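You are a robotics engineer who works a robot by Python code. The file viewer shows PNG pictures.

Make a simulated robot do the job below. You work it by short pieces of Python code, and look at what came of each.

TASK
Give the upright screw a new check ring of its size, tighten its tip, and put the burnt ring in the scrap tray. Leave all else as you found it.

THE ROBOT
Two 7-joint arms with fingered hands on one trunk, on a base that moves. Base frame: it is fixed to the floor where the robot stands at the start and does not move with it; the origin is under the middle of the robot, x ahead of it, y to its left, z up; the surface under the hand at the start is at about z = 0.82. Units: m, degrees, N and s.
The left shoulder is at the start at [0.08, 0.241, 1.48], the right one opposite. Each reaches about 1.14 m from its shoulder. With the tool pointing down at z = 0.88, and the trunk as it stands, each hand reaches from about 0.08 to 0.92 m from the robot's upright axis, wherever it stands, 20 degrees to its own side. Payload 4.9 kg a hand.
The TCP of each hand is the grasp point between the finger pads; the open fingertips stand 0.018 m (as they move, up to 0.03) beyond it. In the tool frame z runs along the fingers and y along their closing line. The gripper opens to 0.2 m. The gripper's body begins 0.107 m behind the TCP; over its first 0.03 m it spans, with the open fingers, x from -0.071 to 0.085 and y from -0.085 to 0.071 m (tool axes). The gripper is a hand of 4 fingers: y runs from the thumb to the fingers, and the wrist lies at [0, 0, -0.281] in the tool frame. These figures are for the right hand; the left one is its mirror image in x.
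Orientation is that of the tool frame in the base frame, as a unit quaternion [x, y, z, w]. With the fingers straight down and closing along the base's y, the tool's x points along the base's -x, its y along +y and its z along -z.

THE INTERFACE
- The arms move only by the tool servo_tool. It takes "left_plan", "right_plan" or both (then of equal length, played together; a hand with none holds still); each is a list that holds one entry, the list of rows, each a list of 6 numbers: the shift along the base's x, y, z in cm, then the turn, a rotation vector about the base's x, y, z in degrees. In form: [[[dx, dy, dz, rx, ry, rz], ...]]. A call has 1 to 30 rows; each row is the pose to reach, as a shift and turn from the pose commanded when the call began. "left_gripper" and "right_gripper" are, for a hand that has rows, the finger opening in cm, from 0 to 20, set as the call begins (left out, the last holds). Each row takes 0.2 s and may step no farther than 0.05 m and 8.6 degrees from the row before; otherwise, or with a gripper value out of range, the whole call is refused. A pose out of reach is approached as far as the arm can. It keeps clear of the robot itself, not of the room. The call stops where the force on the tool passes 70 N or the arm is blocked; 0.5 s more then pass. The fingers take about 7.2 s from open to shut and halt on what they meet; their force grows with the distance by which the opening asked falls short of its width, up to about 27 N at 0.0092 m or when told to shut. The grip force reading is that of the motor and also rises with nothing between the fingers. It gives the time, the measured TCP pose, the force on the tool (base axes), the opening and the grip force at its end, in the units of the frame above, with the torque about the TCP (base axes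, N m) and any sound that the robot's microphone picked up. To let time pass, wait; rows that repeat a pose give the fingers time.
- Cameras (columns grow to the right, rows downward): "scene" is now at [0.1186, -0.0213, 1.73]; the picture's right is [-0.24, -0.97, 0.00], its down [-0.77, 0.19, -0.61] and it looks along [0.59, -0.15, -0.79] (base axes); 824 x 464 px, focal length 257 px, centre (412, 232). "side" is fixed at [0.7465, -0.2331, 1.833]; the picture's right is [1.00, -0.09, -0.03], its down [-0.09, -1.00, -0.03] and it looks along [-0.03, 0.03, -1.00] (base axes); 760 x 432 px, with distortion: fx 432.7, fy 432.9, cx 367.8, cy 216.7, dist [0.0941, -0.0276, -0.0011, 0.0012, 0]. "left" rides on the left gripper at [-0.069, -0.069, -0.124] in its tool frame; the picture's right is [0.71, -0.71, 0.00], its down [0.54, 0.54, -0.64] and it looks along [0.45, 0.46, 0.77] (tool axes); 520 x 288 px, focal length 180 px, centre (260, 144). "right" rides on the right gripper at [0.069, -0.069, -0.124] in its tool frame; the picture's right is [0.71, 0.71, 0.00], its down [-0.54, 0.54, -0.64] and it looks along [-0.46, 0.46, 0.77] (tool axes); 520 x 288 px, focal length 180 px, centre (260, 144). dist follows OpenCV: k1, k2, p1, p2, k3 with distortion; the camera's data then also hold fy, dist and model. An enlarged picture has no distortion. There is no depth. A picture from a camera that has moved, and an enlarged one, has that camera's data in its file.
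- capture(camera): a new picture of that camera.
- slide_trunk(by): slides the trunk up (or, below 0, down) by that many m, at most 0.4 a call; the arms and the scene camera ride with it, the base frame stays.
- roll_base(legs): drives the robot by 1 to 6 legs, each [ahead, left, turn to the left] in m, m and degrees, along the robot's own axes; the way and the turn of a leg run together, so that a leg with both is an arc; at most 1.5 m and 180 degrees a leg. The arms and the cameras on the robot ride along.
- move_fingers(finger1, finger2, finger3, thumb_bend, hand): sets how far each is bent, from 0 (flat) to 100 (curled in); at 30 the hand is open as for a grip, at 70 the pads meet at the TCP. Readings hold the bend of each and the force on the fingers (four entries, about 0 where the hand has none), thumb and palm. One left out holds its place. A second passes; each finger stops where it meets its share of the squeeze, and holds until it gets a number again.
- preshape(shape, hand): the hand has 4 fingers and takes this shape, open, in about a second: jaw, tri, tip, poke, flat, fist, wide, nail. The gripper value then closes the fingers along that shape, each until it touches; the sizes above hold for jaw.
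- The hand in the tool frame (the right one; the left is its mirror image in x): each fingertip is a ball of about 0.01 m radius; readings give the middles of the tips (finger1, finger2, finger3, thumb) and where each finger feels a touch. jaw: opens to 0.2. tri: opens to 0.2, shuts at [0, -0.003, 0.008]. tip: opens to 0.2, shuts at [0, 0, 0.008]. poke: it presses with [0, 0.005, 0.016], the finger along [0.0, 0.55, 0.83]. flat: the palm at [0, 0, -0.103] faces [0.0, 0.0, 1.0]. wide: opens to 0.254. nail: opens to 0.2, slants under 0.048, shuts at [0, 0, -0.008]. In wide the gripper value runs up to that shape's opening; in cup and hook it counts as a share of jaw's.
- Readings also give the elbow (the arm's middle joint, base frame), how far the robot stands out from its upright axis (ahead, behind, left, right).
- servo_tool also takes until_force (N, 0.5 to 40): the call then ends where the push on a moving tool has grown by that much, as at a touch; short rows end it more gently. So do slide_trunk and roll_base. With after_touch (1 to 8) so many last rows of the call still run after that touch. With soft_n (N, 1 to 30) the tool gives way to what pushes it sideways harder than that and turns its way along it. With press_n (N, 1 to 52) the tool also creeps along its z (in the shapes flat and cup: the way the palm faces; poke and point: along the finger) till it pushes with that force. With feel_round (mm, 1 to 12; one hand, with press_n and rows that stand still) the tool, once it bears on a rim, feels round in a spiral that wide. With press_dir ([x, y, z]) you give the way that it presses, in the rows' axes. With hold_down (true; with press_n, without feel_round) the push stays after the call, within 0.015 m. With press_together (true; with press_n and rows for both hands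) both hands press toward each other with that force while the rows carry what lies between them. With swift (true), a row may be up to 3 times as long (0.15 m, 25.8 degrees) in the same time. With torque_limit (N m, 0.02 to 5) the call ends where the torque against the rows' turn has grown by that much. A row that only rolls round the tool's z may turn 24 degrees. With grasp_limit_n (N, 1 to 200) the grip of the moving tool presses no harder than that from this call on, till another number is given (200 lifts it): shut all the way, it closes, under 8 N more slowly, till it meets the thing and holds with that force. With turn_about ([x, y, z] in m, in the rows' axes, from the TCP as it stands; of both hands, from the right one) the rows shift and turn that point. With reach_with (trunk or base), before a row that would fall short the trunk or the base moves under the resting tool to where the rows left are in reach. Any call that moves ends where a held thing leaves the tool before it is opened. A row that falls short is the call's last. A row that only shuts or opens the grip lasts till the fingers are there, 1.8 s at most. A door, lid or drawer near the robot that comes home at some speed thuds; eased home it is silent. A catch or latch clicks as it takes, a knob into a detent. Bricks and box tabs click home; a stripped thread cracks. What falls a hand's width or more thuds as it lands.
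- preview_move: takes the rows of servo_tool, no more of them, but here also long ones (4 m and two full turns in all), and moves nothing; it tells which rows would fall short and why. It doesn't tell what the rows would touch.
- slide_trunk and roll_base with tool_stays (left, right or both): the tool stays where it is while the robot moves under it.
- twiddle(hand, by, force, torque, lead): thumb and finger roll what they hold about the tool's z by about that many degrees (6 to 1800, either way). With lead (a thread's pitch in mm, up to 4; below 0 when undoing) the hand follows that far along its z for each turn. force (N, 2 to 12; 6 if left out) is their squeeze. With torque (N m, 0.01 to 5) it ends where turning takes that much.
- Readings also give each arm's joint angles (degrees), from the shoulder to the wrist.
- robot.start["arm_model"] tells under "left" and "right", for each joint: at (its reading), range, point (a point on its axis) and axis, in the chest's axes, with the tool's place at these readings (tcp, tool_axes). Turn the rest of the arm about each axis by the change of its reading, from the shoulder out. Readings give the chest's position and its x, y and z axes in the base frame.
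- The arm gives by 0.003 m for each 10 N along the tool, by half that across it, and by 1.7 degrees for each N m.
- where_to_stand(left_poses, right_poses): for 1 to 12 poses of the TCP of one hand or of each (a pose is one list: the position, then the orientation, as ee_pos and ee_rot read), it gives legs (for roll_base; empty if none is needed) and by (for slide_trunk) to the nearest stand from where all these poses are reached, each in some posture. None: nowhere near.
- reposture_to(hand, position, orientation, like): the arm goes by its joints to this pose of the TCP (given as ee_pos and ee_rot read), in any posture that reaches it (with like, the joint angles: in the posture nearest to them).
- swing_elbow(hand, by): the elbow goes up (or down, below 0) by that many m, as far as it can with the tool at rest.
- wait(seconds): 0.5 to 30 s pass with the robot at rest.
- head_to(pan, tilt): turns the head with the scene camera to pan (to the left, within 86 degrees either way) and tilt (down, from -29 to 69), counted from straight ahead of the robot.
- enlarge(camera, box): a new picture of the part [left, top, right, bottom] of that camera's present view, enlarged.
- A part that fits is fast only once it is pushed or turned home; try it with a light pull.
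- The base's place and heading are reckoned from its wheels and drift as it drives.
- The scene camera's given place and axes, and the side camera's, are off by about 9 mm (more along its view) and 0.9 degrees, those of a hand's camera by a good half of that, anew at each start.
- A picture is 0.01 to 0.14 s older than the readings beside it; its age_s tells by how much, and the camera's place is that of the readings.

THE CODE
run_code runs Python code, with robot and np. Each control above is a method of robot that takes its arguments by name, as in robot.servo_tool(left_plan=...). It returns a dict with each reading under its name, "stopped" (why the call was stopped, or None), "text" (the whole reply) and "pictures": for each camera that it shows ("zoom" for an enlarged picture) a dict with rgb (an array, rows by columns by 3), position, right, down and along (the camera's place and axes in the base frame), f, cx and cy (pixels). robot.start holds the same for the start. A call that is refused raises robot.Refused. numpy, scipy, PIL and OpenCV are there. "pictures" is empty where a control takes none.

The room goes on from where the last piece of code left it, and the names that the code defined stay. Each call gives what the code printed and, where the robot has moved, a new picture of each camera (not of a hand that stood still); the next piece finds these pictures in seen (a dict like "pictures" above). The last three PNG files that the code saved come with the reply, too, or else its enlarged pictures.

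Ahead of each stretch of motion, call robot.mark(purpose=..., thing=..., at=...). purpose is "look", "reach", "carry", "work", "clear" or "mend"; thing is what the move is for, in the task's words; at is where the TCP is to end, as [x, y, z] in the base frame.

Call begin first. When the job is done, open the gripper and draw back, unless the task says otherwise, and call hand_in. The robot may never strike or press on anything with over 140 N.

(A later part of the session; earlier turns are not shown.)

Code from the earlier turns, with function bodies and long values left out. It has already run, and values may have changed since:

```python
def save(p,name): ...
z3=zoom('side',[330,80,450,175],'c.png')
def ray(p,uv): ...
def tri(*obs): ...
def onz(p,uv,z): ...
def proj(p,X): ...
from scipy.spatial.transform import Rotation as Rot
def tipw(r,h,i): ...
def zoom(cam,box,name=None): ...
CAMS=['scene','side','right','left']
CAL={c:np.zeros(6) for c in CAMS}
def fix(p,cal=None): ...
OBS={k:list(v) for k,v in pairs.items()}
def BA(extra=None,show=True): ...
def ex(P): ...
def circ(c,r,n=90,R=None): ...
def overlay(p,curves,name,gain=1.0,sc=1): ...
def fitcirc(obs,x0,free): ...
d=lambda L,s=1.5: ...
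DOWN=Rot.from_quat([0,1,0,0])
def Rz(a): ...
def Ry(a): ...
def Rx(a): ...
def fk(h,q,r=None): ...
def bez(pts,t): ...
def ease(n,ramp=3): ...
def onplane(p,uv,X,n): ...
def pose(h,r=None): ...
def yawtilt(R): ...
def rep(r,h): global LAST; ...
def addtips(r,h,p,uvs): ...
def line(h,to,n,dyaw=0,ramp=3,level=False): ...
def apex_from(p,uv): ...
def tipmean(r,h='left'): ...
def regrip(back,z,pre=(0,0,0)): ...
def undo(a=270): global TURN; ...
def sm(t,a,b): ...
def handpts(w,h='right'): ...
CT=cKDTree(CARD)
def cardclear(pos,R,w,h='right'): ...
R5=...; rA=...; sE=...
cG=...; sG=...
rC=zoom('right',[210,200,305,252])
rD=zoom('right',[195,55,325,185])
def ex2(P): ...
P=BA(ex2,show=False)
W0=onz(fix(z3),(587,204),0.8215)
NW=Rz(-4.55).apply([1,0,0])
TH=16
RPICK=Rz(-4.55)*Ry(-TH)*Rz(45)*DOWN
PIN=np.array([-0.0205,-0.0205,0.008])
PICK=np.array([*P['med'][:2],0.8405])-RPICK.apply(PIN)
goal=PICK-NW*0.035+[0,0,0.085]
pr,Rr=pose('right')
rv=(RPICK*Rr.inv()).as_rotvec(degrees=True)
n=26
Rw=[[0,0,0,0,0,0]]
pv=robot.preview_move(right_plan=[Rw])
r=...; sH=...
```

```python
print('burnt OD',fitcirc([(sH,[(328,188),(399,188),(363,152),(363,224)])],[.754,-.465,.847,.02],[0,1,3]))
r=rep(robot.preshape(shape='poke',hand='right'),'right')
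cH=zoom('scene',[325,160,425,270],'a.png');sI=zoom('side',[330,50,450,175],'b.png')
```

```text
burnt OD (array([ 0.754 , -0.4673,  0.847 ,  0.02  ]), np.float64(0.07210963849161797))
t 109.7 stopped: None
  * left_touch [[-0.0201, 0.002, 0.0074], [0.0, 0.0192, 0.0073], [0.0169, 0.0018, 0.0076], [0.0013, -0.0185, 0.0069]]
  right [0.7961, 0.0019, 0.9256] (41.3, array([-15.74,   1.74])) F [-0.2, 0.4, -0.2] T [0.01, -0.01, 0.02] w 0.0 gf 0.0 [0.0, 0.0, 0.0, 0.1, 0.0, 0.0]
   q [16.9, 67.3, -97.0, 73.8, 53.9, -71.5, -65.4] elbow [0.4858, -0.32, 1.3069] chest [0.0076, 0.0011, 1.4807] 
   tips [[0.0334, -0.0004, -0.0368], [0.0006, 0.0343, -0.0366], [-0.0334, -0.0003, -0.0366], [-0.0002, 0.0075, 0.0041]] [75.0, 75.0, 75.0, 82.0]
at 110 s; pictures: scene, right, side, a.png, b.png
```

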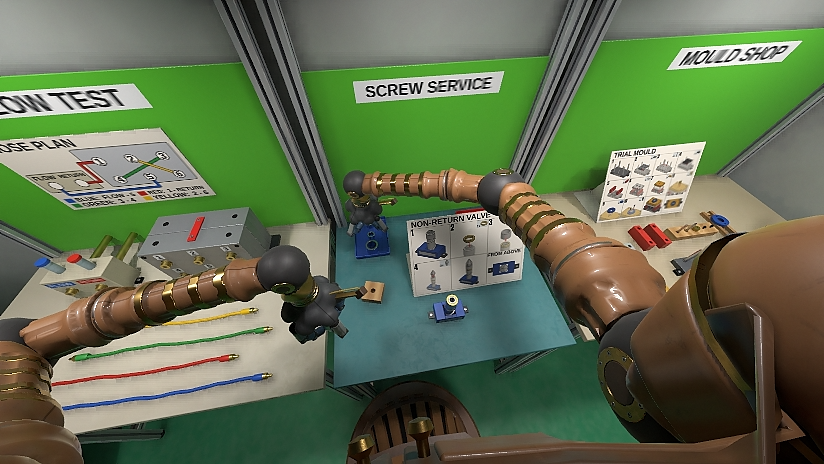

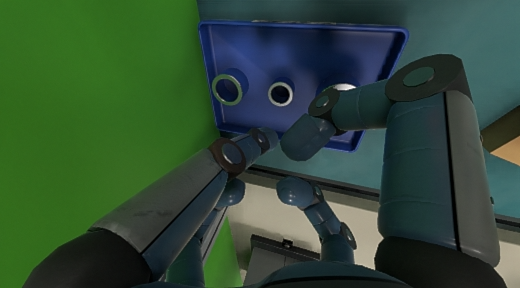

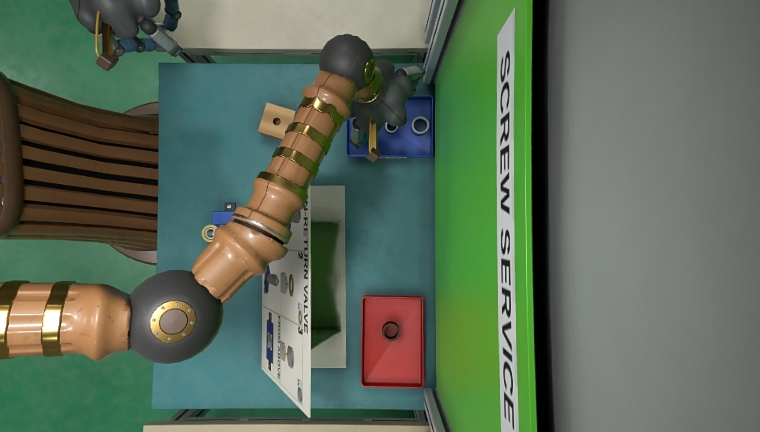

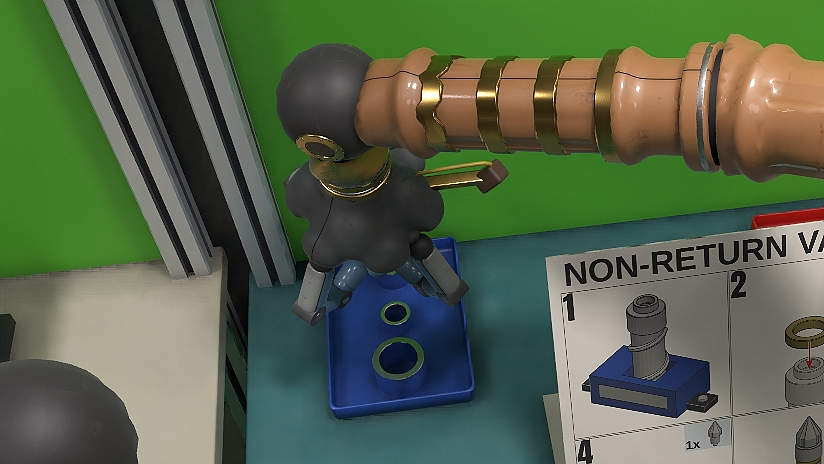

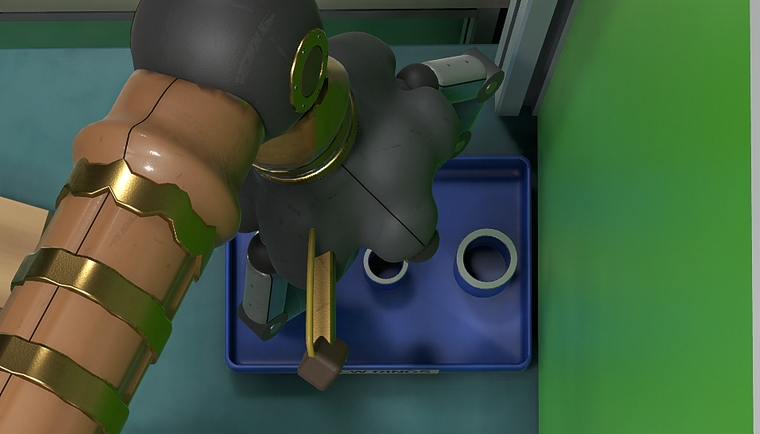

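```python
rF=zoom('right',[195,55,305,120]);overlay(rF,[circ(P['med'],.02,40),circ(P['med']-[0,0,.024],.02,40),circ(P['small'],.015,30)],'a.png',1.6,2)
r=rep(robot.move_fingers(hand='right',finger3=55,thumb_bend=55),'right');R9=r
rG=zoom('right',[150,40,330,190]);overlay(rG,[circ(P['med'],.02,40),[tipw(r,'right',i) for i in range(4)]],'b.png',1.6,2)
sI=zoom('side',[350,60,450,165]);overlay(sI,[[tipw(r,'right',i) for i in range(4)]],'c.png',1.6,2)
print([tipw(r,'right',i) for i in range(4)])
```

```text
t 111.0 stopped: None
  * left_mean force [0.17, -0.15, -3.75]
  * left_touch [[-0.0194, 0.0018, 0.007], [-0.0001, 0.0188, 0.0074], [0.0168, 0.0018, 0.0086], [0.0, -0.018, 0.0068]]
  * right_mean force [0.01, 0.0, 0.02]
  right [0.7961, 0.002, 0.9255] (41.3, array([-15.74,   1.74])) F [1.0, 0.1, -0.2] T [0.01, -0.02, -0.02] w 0.0496 gf 0.0 [0.0, 0.0, 0.1, 0.0, 0.0, 0.0]
   q [16.9, 67.3, -97.0, 73.8, 53.9, -71.5, -65.4] elbow [0.4858, -0.32, 1.3069] chest [0.0077, 0.0011, 1.4807] 
   tips [[0.034, -0.0002, -0.0393], [-0.0004, 0.0338, -0.0382], [-0.0246, 0.0, -0.0335], [0.0003, -0.0161, 0.0137]] [75.0, 75.0, 78.0, 76.0]
[array([ 0.7604, -0.019 ,  0.9568]), array([0.7651, 0.0291, 0.9555]), array([0.805 , 0.019 , 0.9624]), array([ 0.8096, -0.0109,  0.9155])]
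at 111 s; pictures: scene, right, side, a.png, b.png, c.png
```

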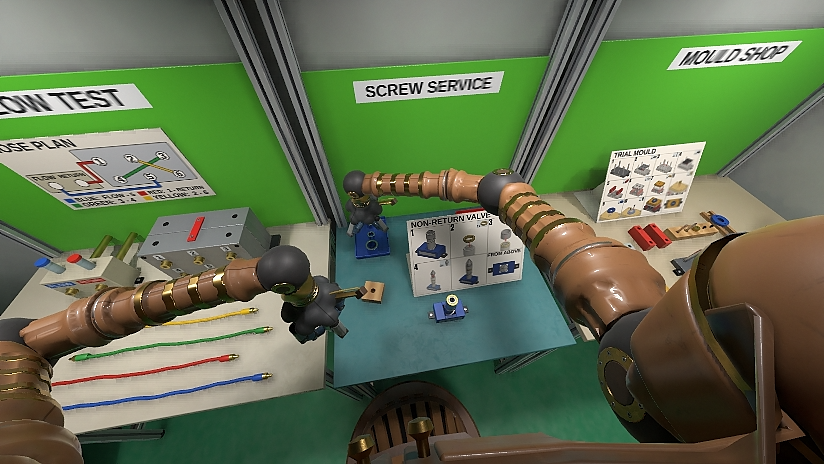

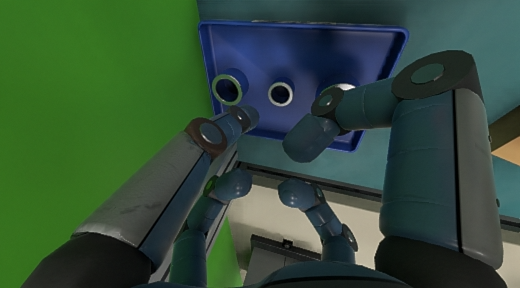

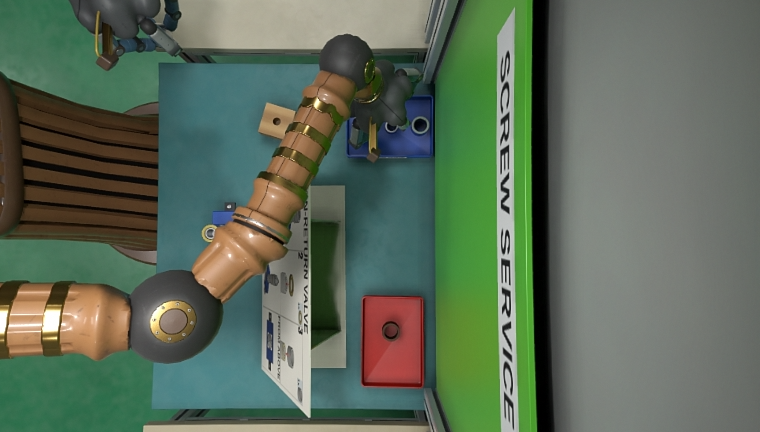

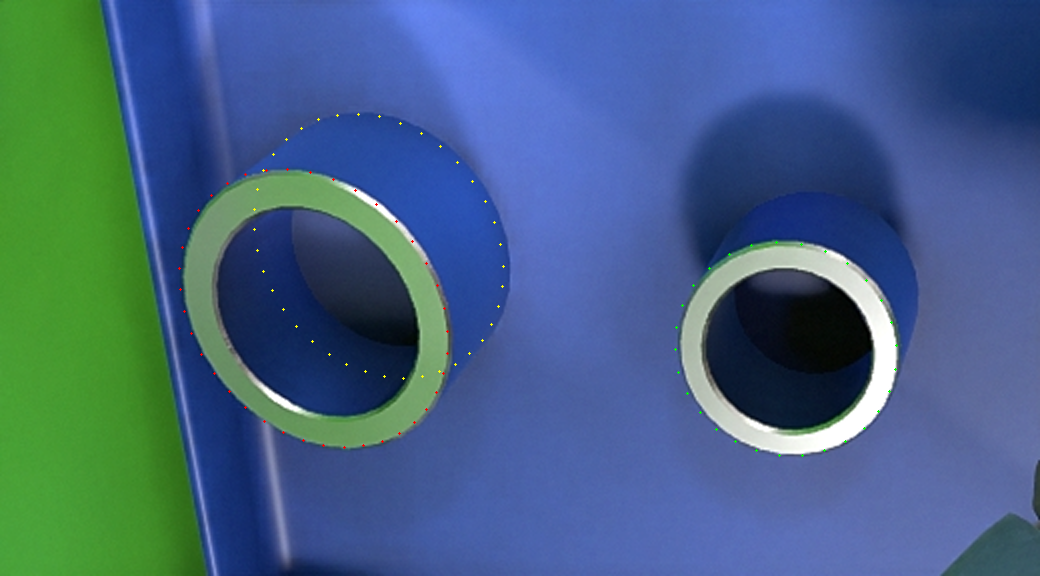

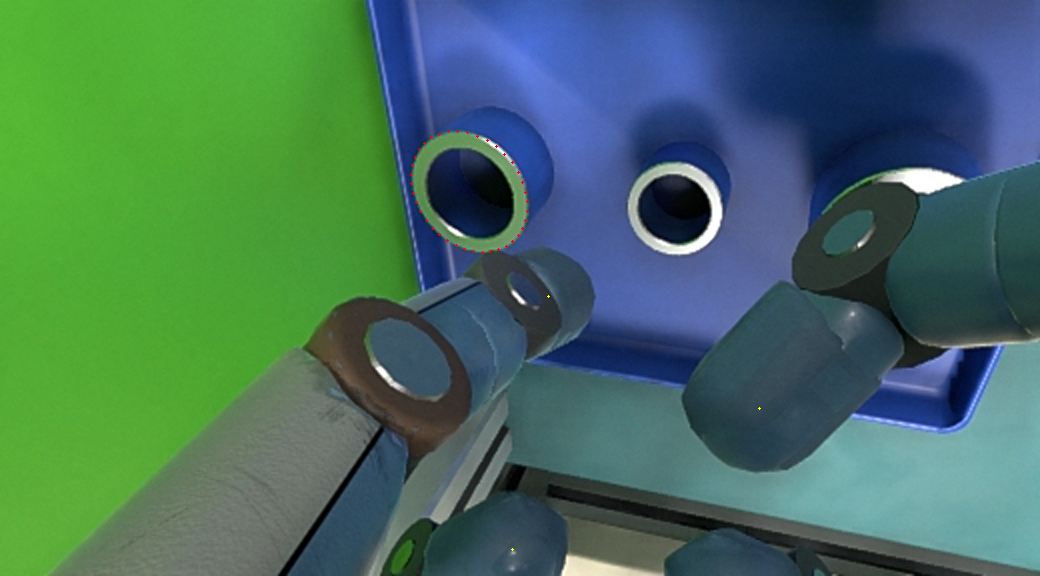

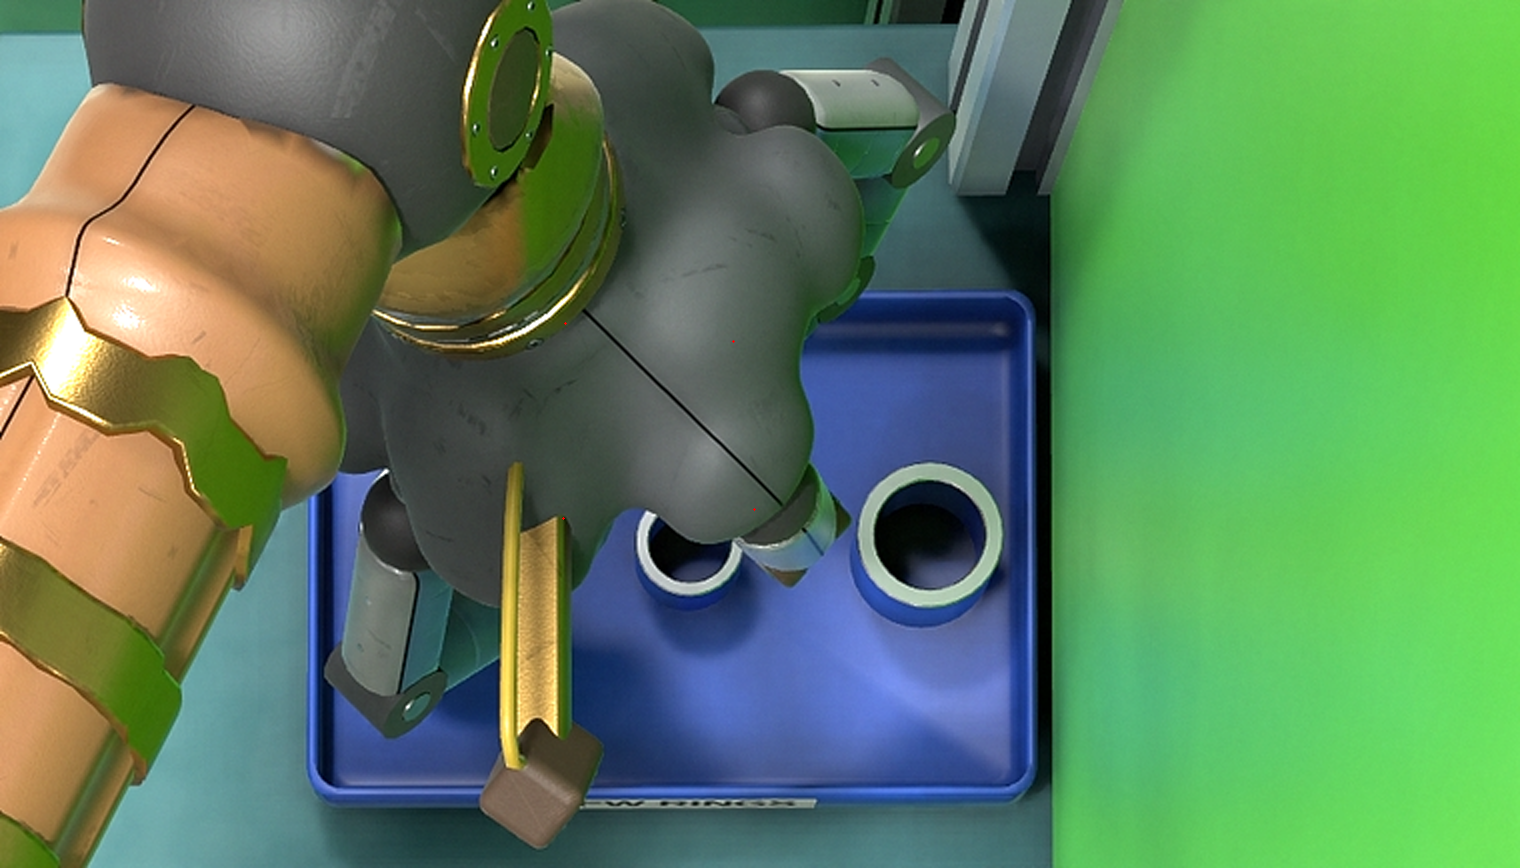

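```python
print(R9['text'])
r=robot.capture(camera='right');print(r['text'])
```

```text
time_s: 111.0
left_ee_pos: [0.3809, 0.1482, 1.0547]
left_ee_rot: [0.418, 0.908, -0.003, 0.0]
left_force: [0.1, 0.0, -3.7]
left_mean force: [0.17, -0.15, -3.75]
left_torque: [0.0, 0.01, -0.01]
left_grip_width: 0.0337
left_grip_force: 26.5
left_shape: jaw
left_bend: [64.0, 64.0, 65.0, 63.0]
left_finger forces: [23.2, 27.6, 23.2, 0.1, 21.7, 0.0]
left_fingertips: [[-0.026, 0.0023, 0.0065], [0.0007, 0.0247, 0.0068], [0.0246, 0.002, 0.0076], [-0.0003, -0.0235, 0.0067]]
left_touch: [[-0.0194, 0.0018, 0.007], [-0.0001, 0.0188, 0.0074], [0.0168, 0.0018, 0.0086], [0.0, -0.018, 0.0068]]
left_joint angles: [56.1, 69.2, -109.2, 144.9, 62.6, -96.4, 131.2]
left_elbow: [0.3417, 0.5631, 1.3084]
right_ee_pos: [0.7961, 0.002, 0.9255]
right_ee_rot: [-0.34, 0.93, -0.062, 0.125]
right_force: [1.0, 0.1, -0.2]
right_mean force: [0.01, 0.0, 0.02]
right_torque: [0.01, -0.02, -0.02]
right_grip_width: 0.0496
right_grip_force: 0.0
right_shape: fingers
right_bend: [75.0, 75.0, 78.0, 76.0]
right_finger forces: [0.0, 0.0, 0.1, 0.0, 0.0, 0.0]
right_fingertips: [[0.034, -0.0002, -0.0393], [-0.0004, 0.0338, -0.0382], [-0.0246, 0.0, -0.0335], [0.0003, -0.0161, 0.0137]]
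right_joint angles: [16.9, 67.3, -97.0, 73.8, 53.9, -71.5, -65.4]
right_elbow: [0.4858, -0.32, 1.3069]
trunk travel left (down, up): [-0.499, 0.341]
robot x, y, heading: [-0.0054, -0.0019, -0.0]
stands out: [0.865, 0.3, 0.641, 0.396]
chest position: [0.0077, 0.0011, 1.4807]
chest axes: [[1.0, 0.0, -0.0048], [0.0, 1.0, -0.0011], [0.0048, 0.0011, 1.0]]
head pan, tilt: [-13.9, 52.0]
taken
at 111 s; pictures: none, as the robot has not moved
```

```python
MED=np.array([0.8607,-0.0045,0.8475])
PICK=np.array([*MED[:2],0.8395])-RPICK.apply(PIN)
r=rep(robot.servo_tool(right_plan=[line('right',PICK-NW*0.012+[0,0,0.04],12,0,2)]),'right');R10=r
rG=zoom('right',[150,40,330,190]);overlay(rG,[circ(P['med'],.02,40),[tipw(r,'right',i) for i in range(4)]],'b.png',1.6,2)
```

```text
t 113.9 stopped: None
  * left_touch [[-0.0205, 0.002, 0.0067], [-0.0002, 0.0197, 0.0076], [0.0169, 0.0018, 0.0076], [0.0003, -0.0181, 0.0067]]
  * right joints allow a turn about the tool's z of [270.0, -110.0]
  right [0.8205, -0.0018, 0.8789] (41.4, array([-15.73,   1.72])) F [-0.2, 0.0, -0.8] T [0.0, 0.04, -0.01] w 0.0748 gf 0.0 [0.1, 0.0, 0.0, 0.1, 0.0, 0.1]
   q [13.2, 65.0, -97.5, 63.5, 54.5, -65.6, -69.7] elbow [0.4818, -0.2947, 1.288] chest [0.0077, 0.0011, 1.4811] 
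   tips [[0.034, -0.0002, -0.0393], [-0.0004, 0.0338, -0.0382], [-0.0253, 0.0004, -0.0183], [0.0002, -0.0628, 0.0162]] [75.0, 75.0, 73.0, 34.0]
at 114 s; pictures: scene, right, side, b.png
```

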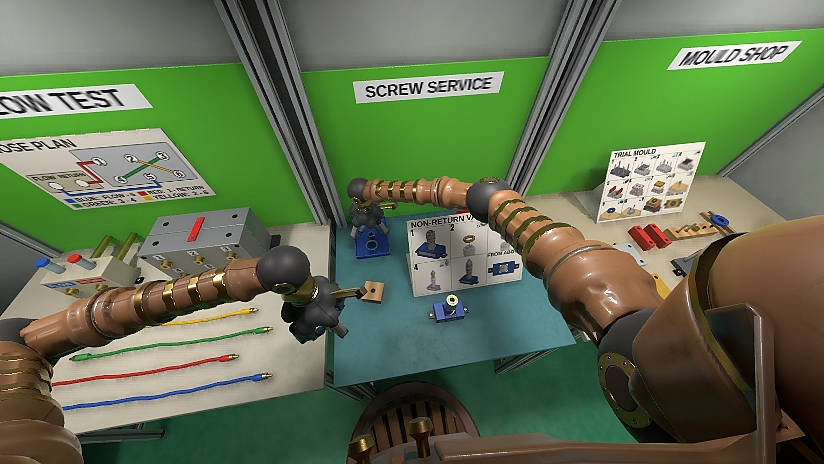

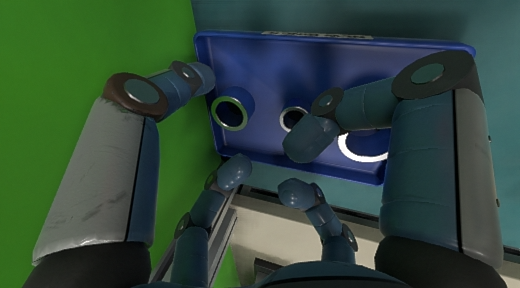

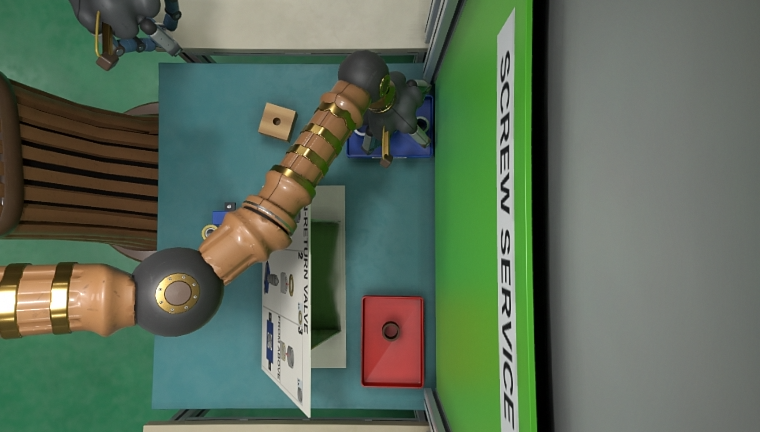

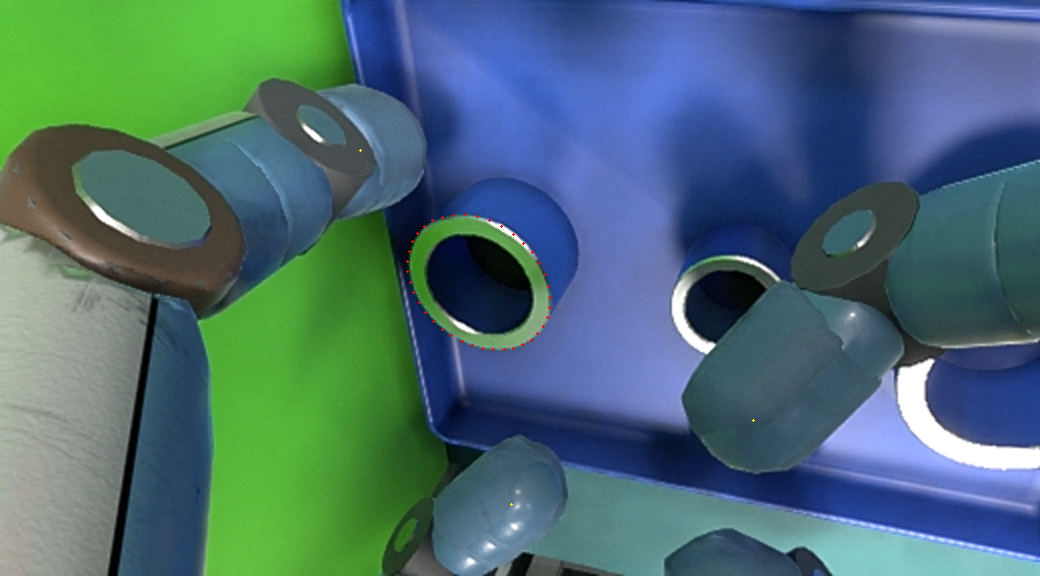

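```python
for k in range(5):
    r=robot.wait(seconds=3 if k==0 else 1.5);print(r['time_s'],r['right_fingertips'][2:],r['right_bend'],r['right_finger forces'])
    if abs(r['right_bend'][2]-55)<=1 and abs(r['right_bend'][3]-55)<=2 and r['right_fingertips'][2][2]>0.007: break
rep(r,'right');R10=r
rG=zoom('right',[150,40,330,190]);overlay(rG,[circ(P['med'],.02,40),[tipw(r,'right',i) for i in range(4)]],'b.png',1.6,2)
sI=zoom('side',[350,60,450,165]);overlay(sI,[[tipw(r,'right',i) for i in range(4)]],'c.png',1.6,2)
print([tipw(r,'right',i) for i in range(4)])
```

```text
116.9 [[-0.0364, 0.0001, 0.0001], [0.0006, -0.0431, 0.0062]] [75.0, 75.0, 61.0, 56.0] [0.0, 0.0, 0.0, 0.1, 0.0, 0.0]
118.4 [[-0.0441, 0.0001, 0.0062], [-0.0001, -0.0421, 0.0048]] [75.0, 75.0, 57.0, 55.0] [0.0, 0.0, 0.1, 0.0, 0.0, 0.0]
119.9 [[-0.0474, -0.0006, 0.0081], [-0.0001, -0.0421, 0.0048]] [75.0, 75.0, 55.0, 55.0] [0.1, 0.0, 0.0, 0.0, 0.1, 0.0]
t 119.9 stopped: None
  * left_mean force [-0.07, 0.06, -3.74]
  * left_touch [[-0.0199, 0.0023, 0.0065], [0.0, 0.0186, 0.0069], [0.0163, 0.0016, 0.0083], [0.0005, -0.0174, 0.0075]]
  * right_mean force [0.06, -0.1, -0.06]
  right [0.8204, -0.0017, 0.8788] (41.3, array([-15.7 ,   1.63])) F [0.1, 0.3, 0.2] T [0.02, 0.0, 0.01] w 0.0549 gf 0.1 [0.1, 0.0, 0.0, 0.0, 0.1, 0.0]
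   q [13.2, 65.0, -97.5, 63.5, 54.5, -65.6, -69.7] elbow [0.4841, -0.2944, 1.286] chest [0.0077, 0.0012, 1.4811] 
   tips [[0.034, -0.0002, -0.0393], [-0.0004, 0.0338, -0.0382], [-0.0474, -0.0006, 0.0081], [-0.0001, -0.0421, 0.0048]] [75.0, 75.0, 55.0, 55.0]
[array([ 0.7847, -0.0228,  0.9101]), array([0.7894, 0.0254, 0.9089]), array([0.8579, 0.0283, 0.8802]), array([ 0.8478, -0.0338,  0.8826])]
at 120 s; pictures: scene, right, side, b.png, c.png
```

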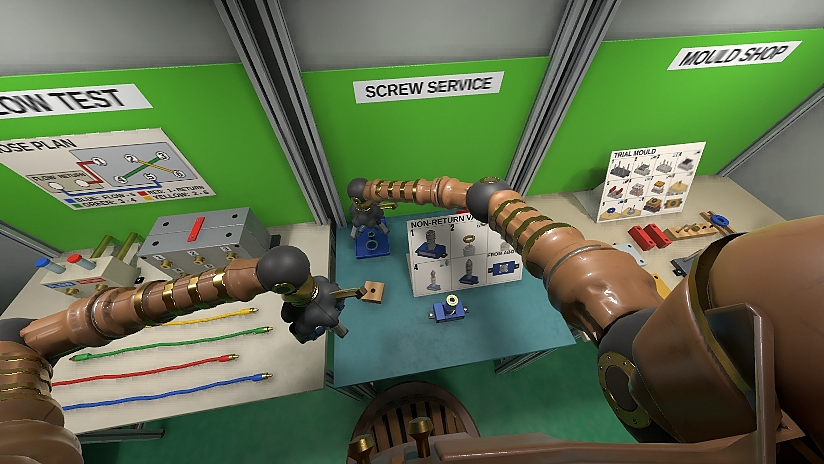

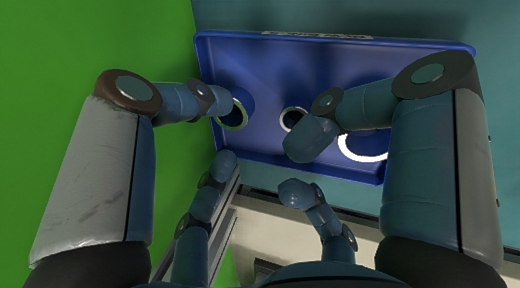

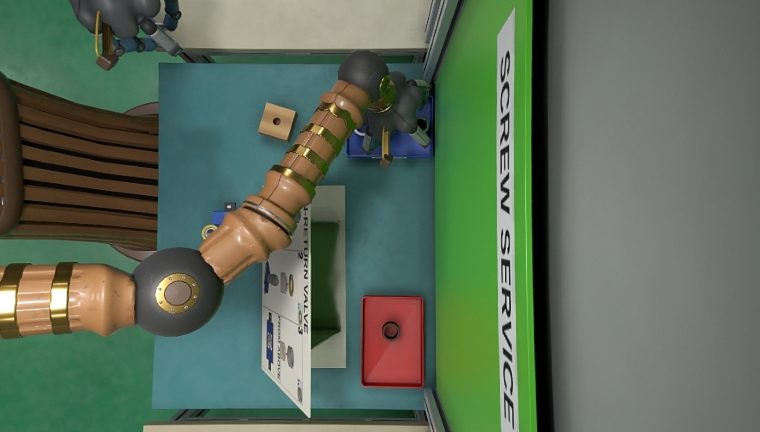

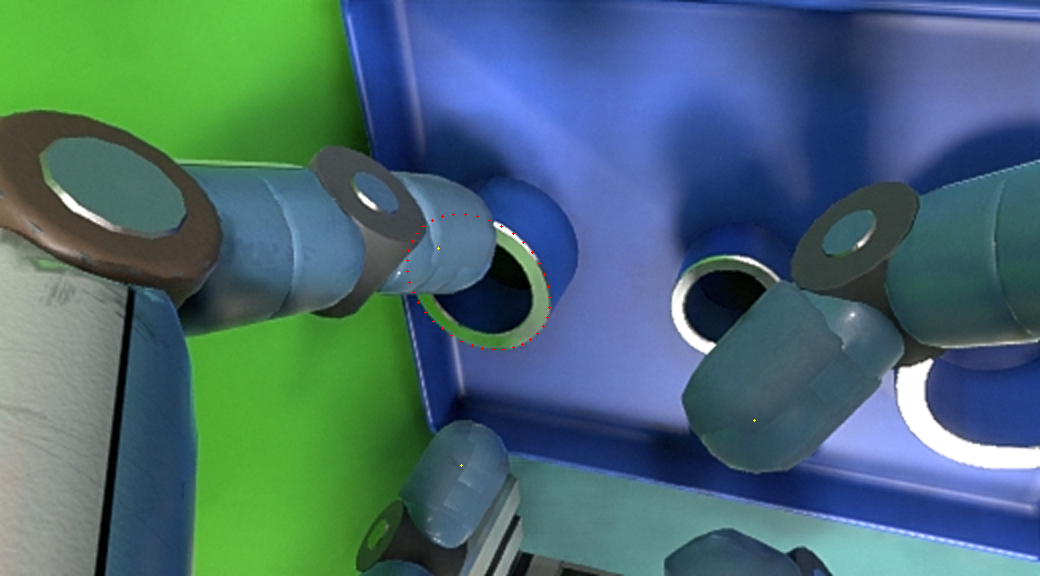

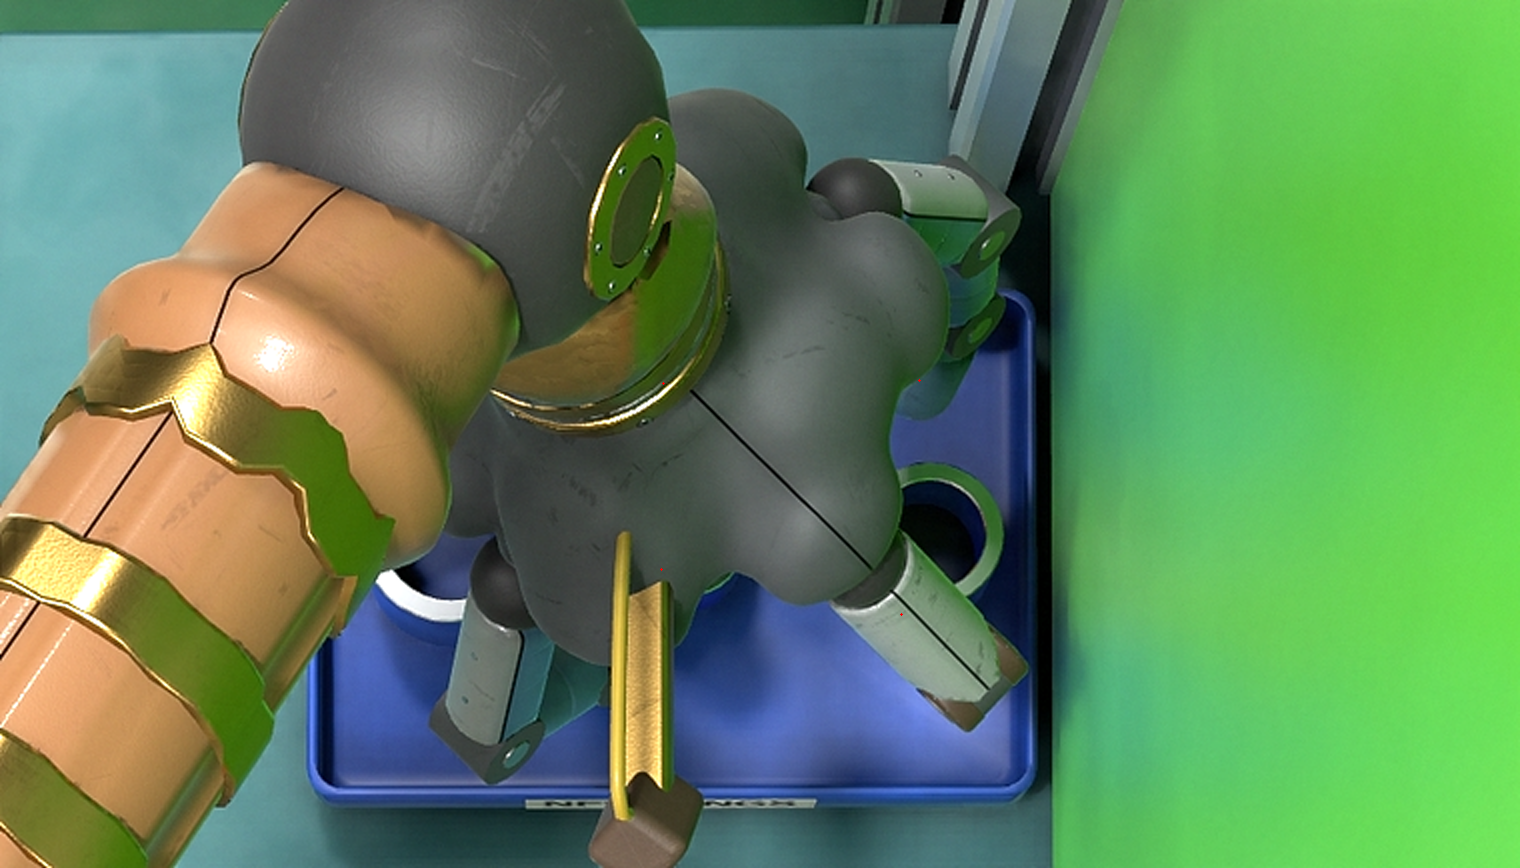

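```python
r=rep(robot.move_fingers(hand='right',finger3=54,thumb_bend=52),'right')
pr,Rr=pose('right')
PICK=np.array([*MED[:2],0.8400])-Rr.apply([-0.0205,-0.0205,0.0065]);print(PICK)
n=8;rows=[]
for i in range(1,n+1):
    dd=(PICK-pr)*100;rows.append([float(dd[0]*sm(i,0,5)),float(dd[1]*sm(i,0,5)),float(dd[2]*i/n),0,0,0])
r=rep(robot.servo_tool(right_plan=[rows],until_force=3.0),'right');R11=r
rG=zoom('right',[150,60,310,190]);overlay(rG,[circ(P['med'],.02,40),[tipw(r,'right',i) for i in range(4)]],'b.png',2.0,2)
sI=zoom('side',[350,60,450,165]);overlay(sI,[[tipw(r,'right',i) for i in range(4)]],'c.png',1.6,2)
print([tipw(r,'right',i) for i in range(4)])
```

```text
t 121.2 stopped: None
  * left_mean force [0.24, -0.04, -3.49]
  * left_touch [[-0.0192, 0.0016, 0.0069], [0.0004, 0.019, 0.0068], [0.0167, 0.0017, 0.0077], [-0.0006, -0.0183, 0.007]]
  * right_mean force [0.15, -0.09, 0.02]
  right [0.8204, -0.0017, 0.8788] (41.3, array([-15.7 ,   1.63])) F [-0.7, -0.4, -0.7] T [-0.02, 0.01, 0.02] w 0.0649 gf 0.0 [0.1, 0.0, 0.0, 0.0, 0.0, 0.1]
   q [13.2, 65.0, -97.5, 63.5, 54.5, -65.6, -69.7] elbow [0.4841, -0.2944, 1.286] chest [0.0077, 0.0012, 1.4811] 
   tips [[0.034, -0.0002, -0.0393], [-0.0004, 0.0338, -0.0382], [-0.0496, -0.0006, 0.008], [-0.0009, -0.0552, 0.0083]] [75.0, 75.0, 54.0, 52.0]
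[ 0.8311 -0.002   0.8383]
t 123.4 stopped: None
  * left_touch [[-0.0197, 0.0018, 0.0069], [0.0006, 0.0184, 0.0067], [0.0172, 0.0018, 0.0073], [0.0002, -0.0178, 0.0067]]
  * right joints allow a turn about the tool's z of [270.0, -100.0]
  right [0.8303, -0.0036, 0.839] (41.3, array([-15.7 ,   1.63])) F [0.9, -0.8, -0.1] T [0.0, -0.01, 0.02] w 0.0649 gf 0.0 [0.1, 0.1, 0.0, 0.0, 0.1, 0.1]
   q [9.7, 62.3, -96.5, 55.1, 54.5, -61.3, -73.2] elbow [0.4747, -0.2672, 1.2705] chest [0.0078, 0.0014, 1.4811] 
   tips [[0.034, -0.0002, -0.0393], [-0.0004, 0.0338, -0.0382], [-0.0496, -0.0006, 0.008], [-0.0009, -0.0552, 0.0083]] [75.0, 75.0, 54.0, 52.0]
[array([ 0.7946, -0.0247,  0.8703]), array([0.7993, 0.0235, 0.8691]), array([0.8694, 0.0278, 0.8409]), array([ 0.8673, -0.0453,  0.8421])]
at 123 s; pictures: scene, right, side, b.png, c.png
```

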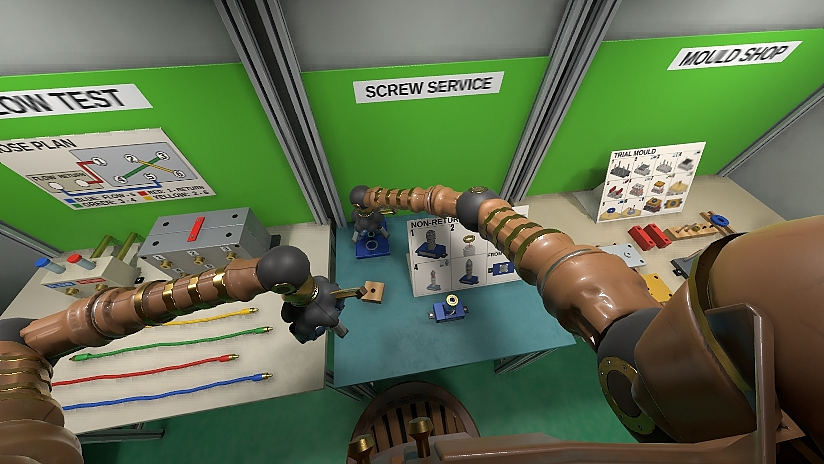

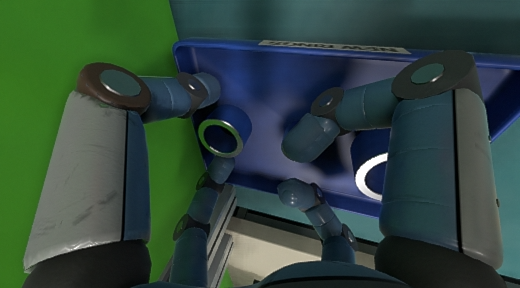

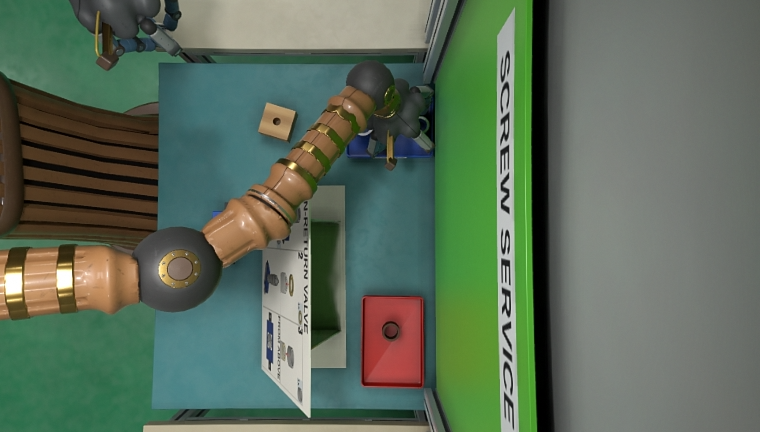

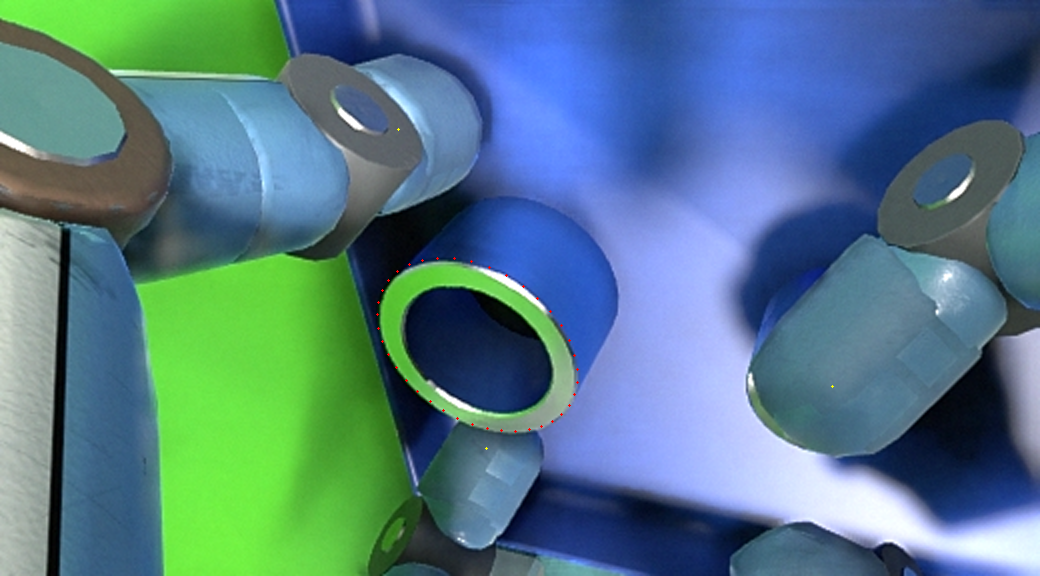

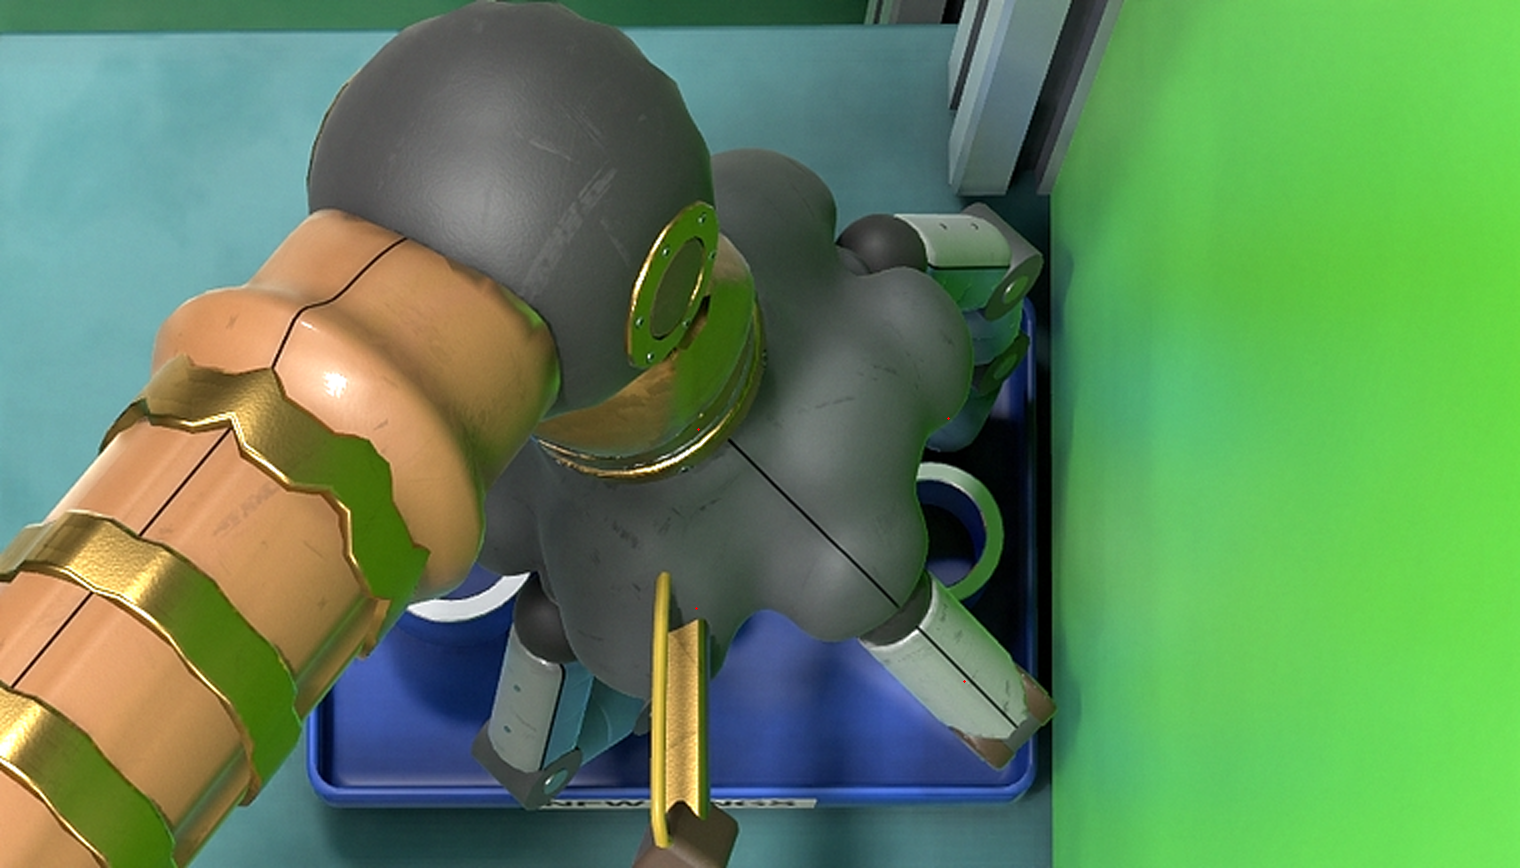

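```python
r=rep(robot.move_fingers(hand='right',finger3=56,thumb_bend=58),'right')
r=rep(robot.move_fingers(hand='right',finger3=61,thumb_bend=61),'right');R12=r
rG=zoom('right',[150,60,310,190]);overlay(rG,[circ(P['med'],.02,40),[tipw(r,'right',i) for i in range(4)]],'b.png',2.0,2)
sI=zoom('side',[350,60,450,165]);overlay(sI,[[tipw(r,'right',i) for i in range(4)]],'c.png',1.6,2)
print([tipw(r,'right',i) for i in range(4)])
```

```text
t 124.7 stopped: None
  * left_mean force [-0.06, 0.12, -3.68]
  * left_touch [[-0.0198, 0.0025, 0.0068], [0.0, 0.0188, 0.0073], [0.0166, 0.0018, 0.0073], [-0.0001, -0.018, 0.0067]]
  * right_mean force [-0.07, -0.11, -0.18]
  right [0.8305, -0.0037, 0.8389] (41.3, array([-15.7 ,   1.63])) F [0.1, -1.2, -1.1] T [-0.01, -0.01, 0.0] w 0.0553 gf 0.2 [0.1, 0.1, 0.1, 0.1, 0.3, 0.0]
   q [9.7, 62.3, -96.5, 55.0, 54.5, -61.3, -73.2] elbow [0.4747, -0.2672, 1.2705] chest [0.0078, 0.0012, 1.4811] 
   tips [[0.034, -0.0002, -0.0393], [-0.0004, 0.0338, -0.0382], [-0.0452, 0.0005, 0.0087], [0.0001, -0.0404, 0.0081]] [75.0, 75.0, 56.0, 57.0]
t 126.1 stopped: None
  * left_mean force [0.17, -0.02, -3.77]
  * left_touch [[-0.0201, 0.0023, 0.0071], [0.0003, 0.019, 0.007], [0.0175, 0.0017, 0.008], [-0.0001, -0.0179, 0.0072]]
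  * right_mean force [-0.2, -0.28, 1.0]
  * right_touch [None, None, [-0.0406, -0.0025, 0.0112], [-0.0068, -0.023, 0.0042]]
  right [0.8305, -0.0032, 0.8394] (41.3, array([-15.8 ,   1.59])) F [-0.4, 0.5, 1.5] T [0.09, -0.09, 0.0] w 0.0442 gf 3.8 [0.0, 0.0, 4.1, 0.0, 3.8, 0.1]
   q [9.8, 62.3, -96.6, 55.2, 54.4, -61.2, -73.1] elbow [0.4747, -0.2672, 1.2705] chest [0.0075, 0.0013, 1.4811] 
   tips [[0.034, -0.0002, -0.0393], [-0.0004, 0.0338, -0.0382], [-0.0476, 0.0016, 0.0123], [0.0005, -0.025, 0.0027]] [75.0, 75.0, 54.0, 62.0]
[array([ 0.7947, -0.0243,  0.8706]), array([0.7994, 0.0239, 0.8694]), array([0.868 , 0.0285, 0.8364]), array([ 0.8463, -0.0226,  0.8417])]
at 126 s; pictures: scene, right, side, b.png, c.png
```

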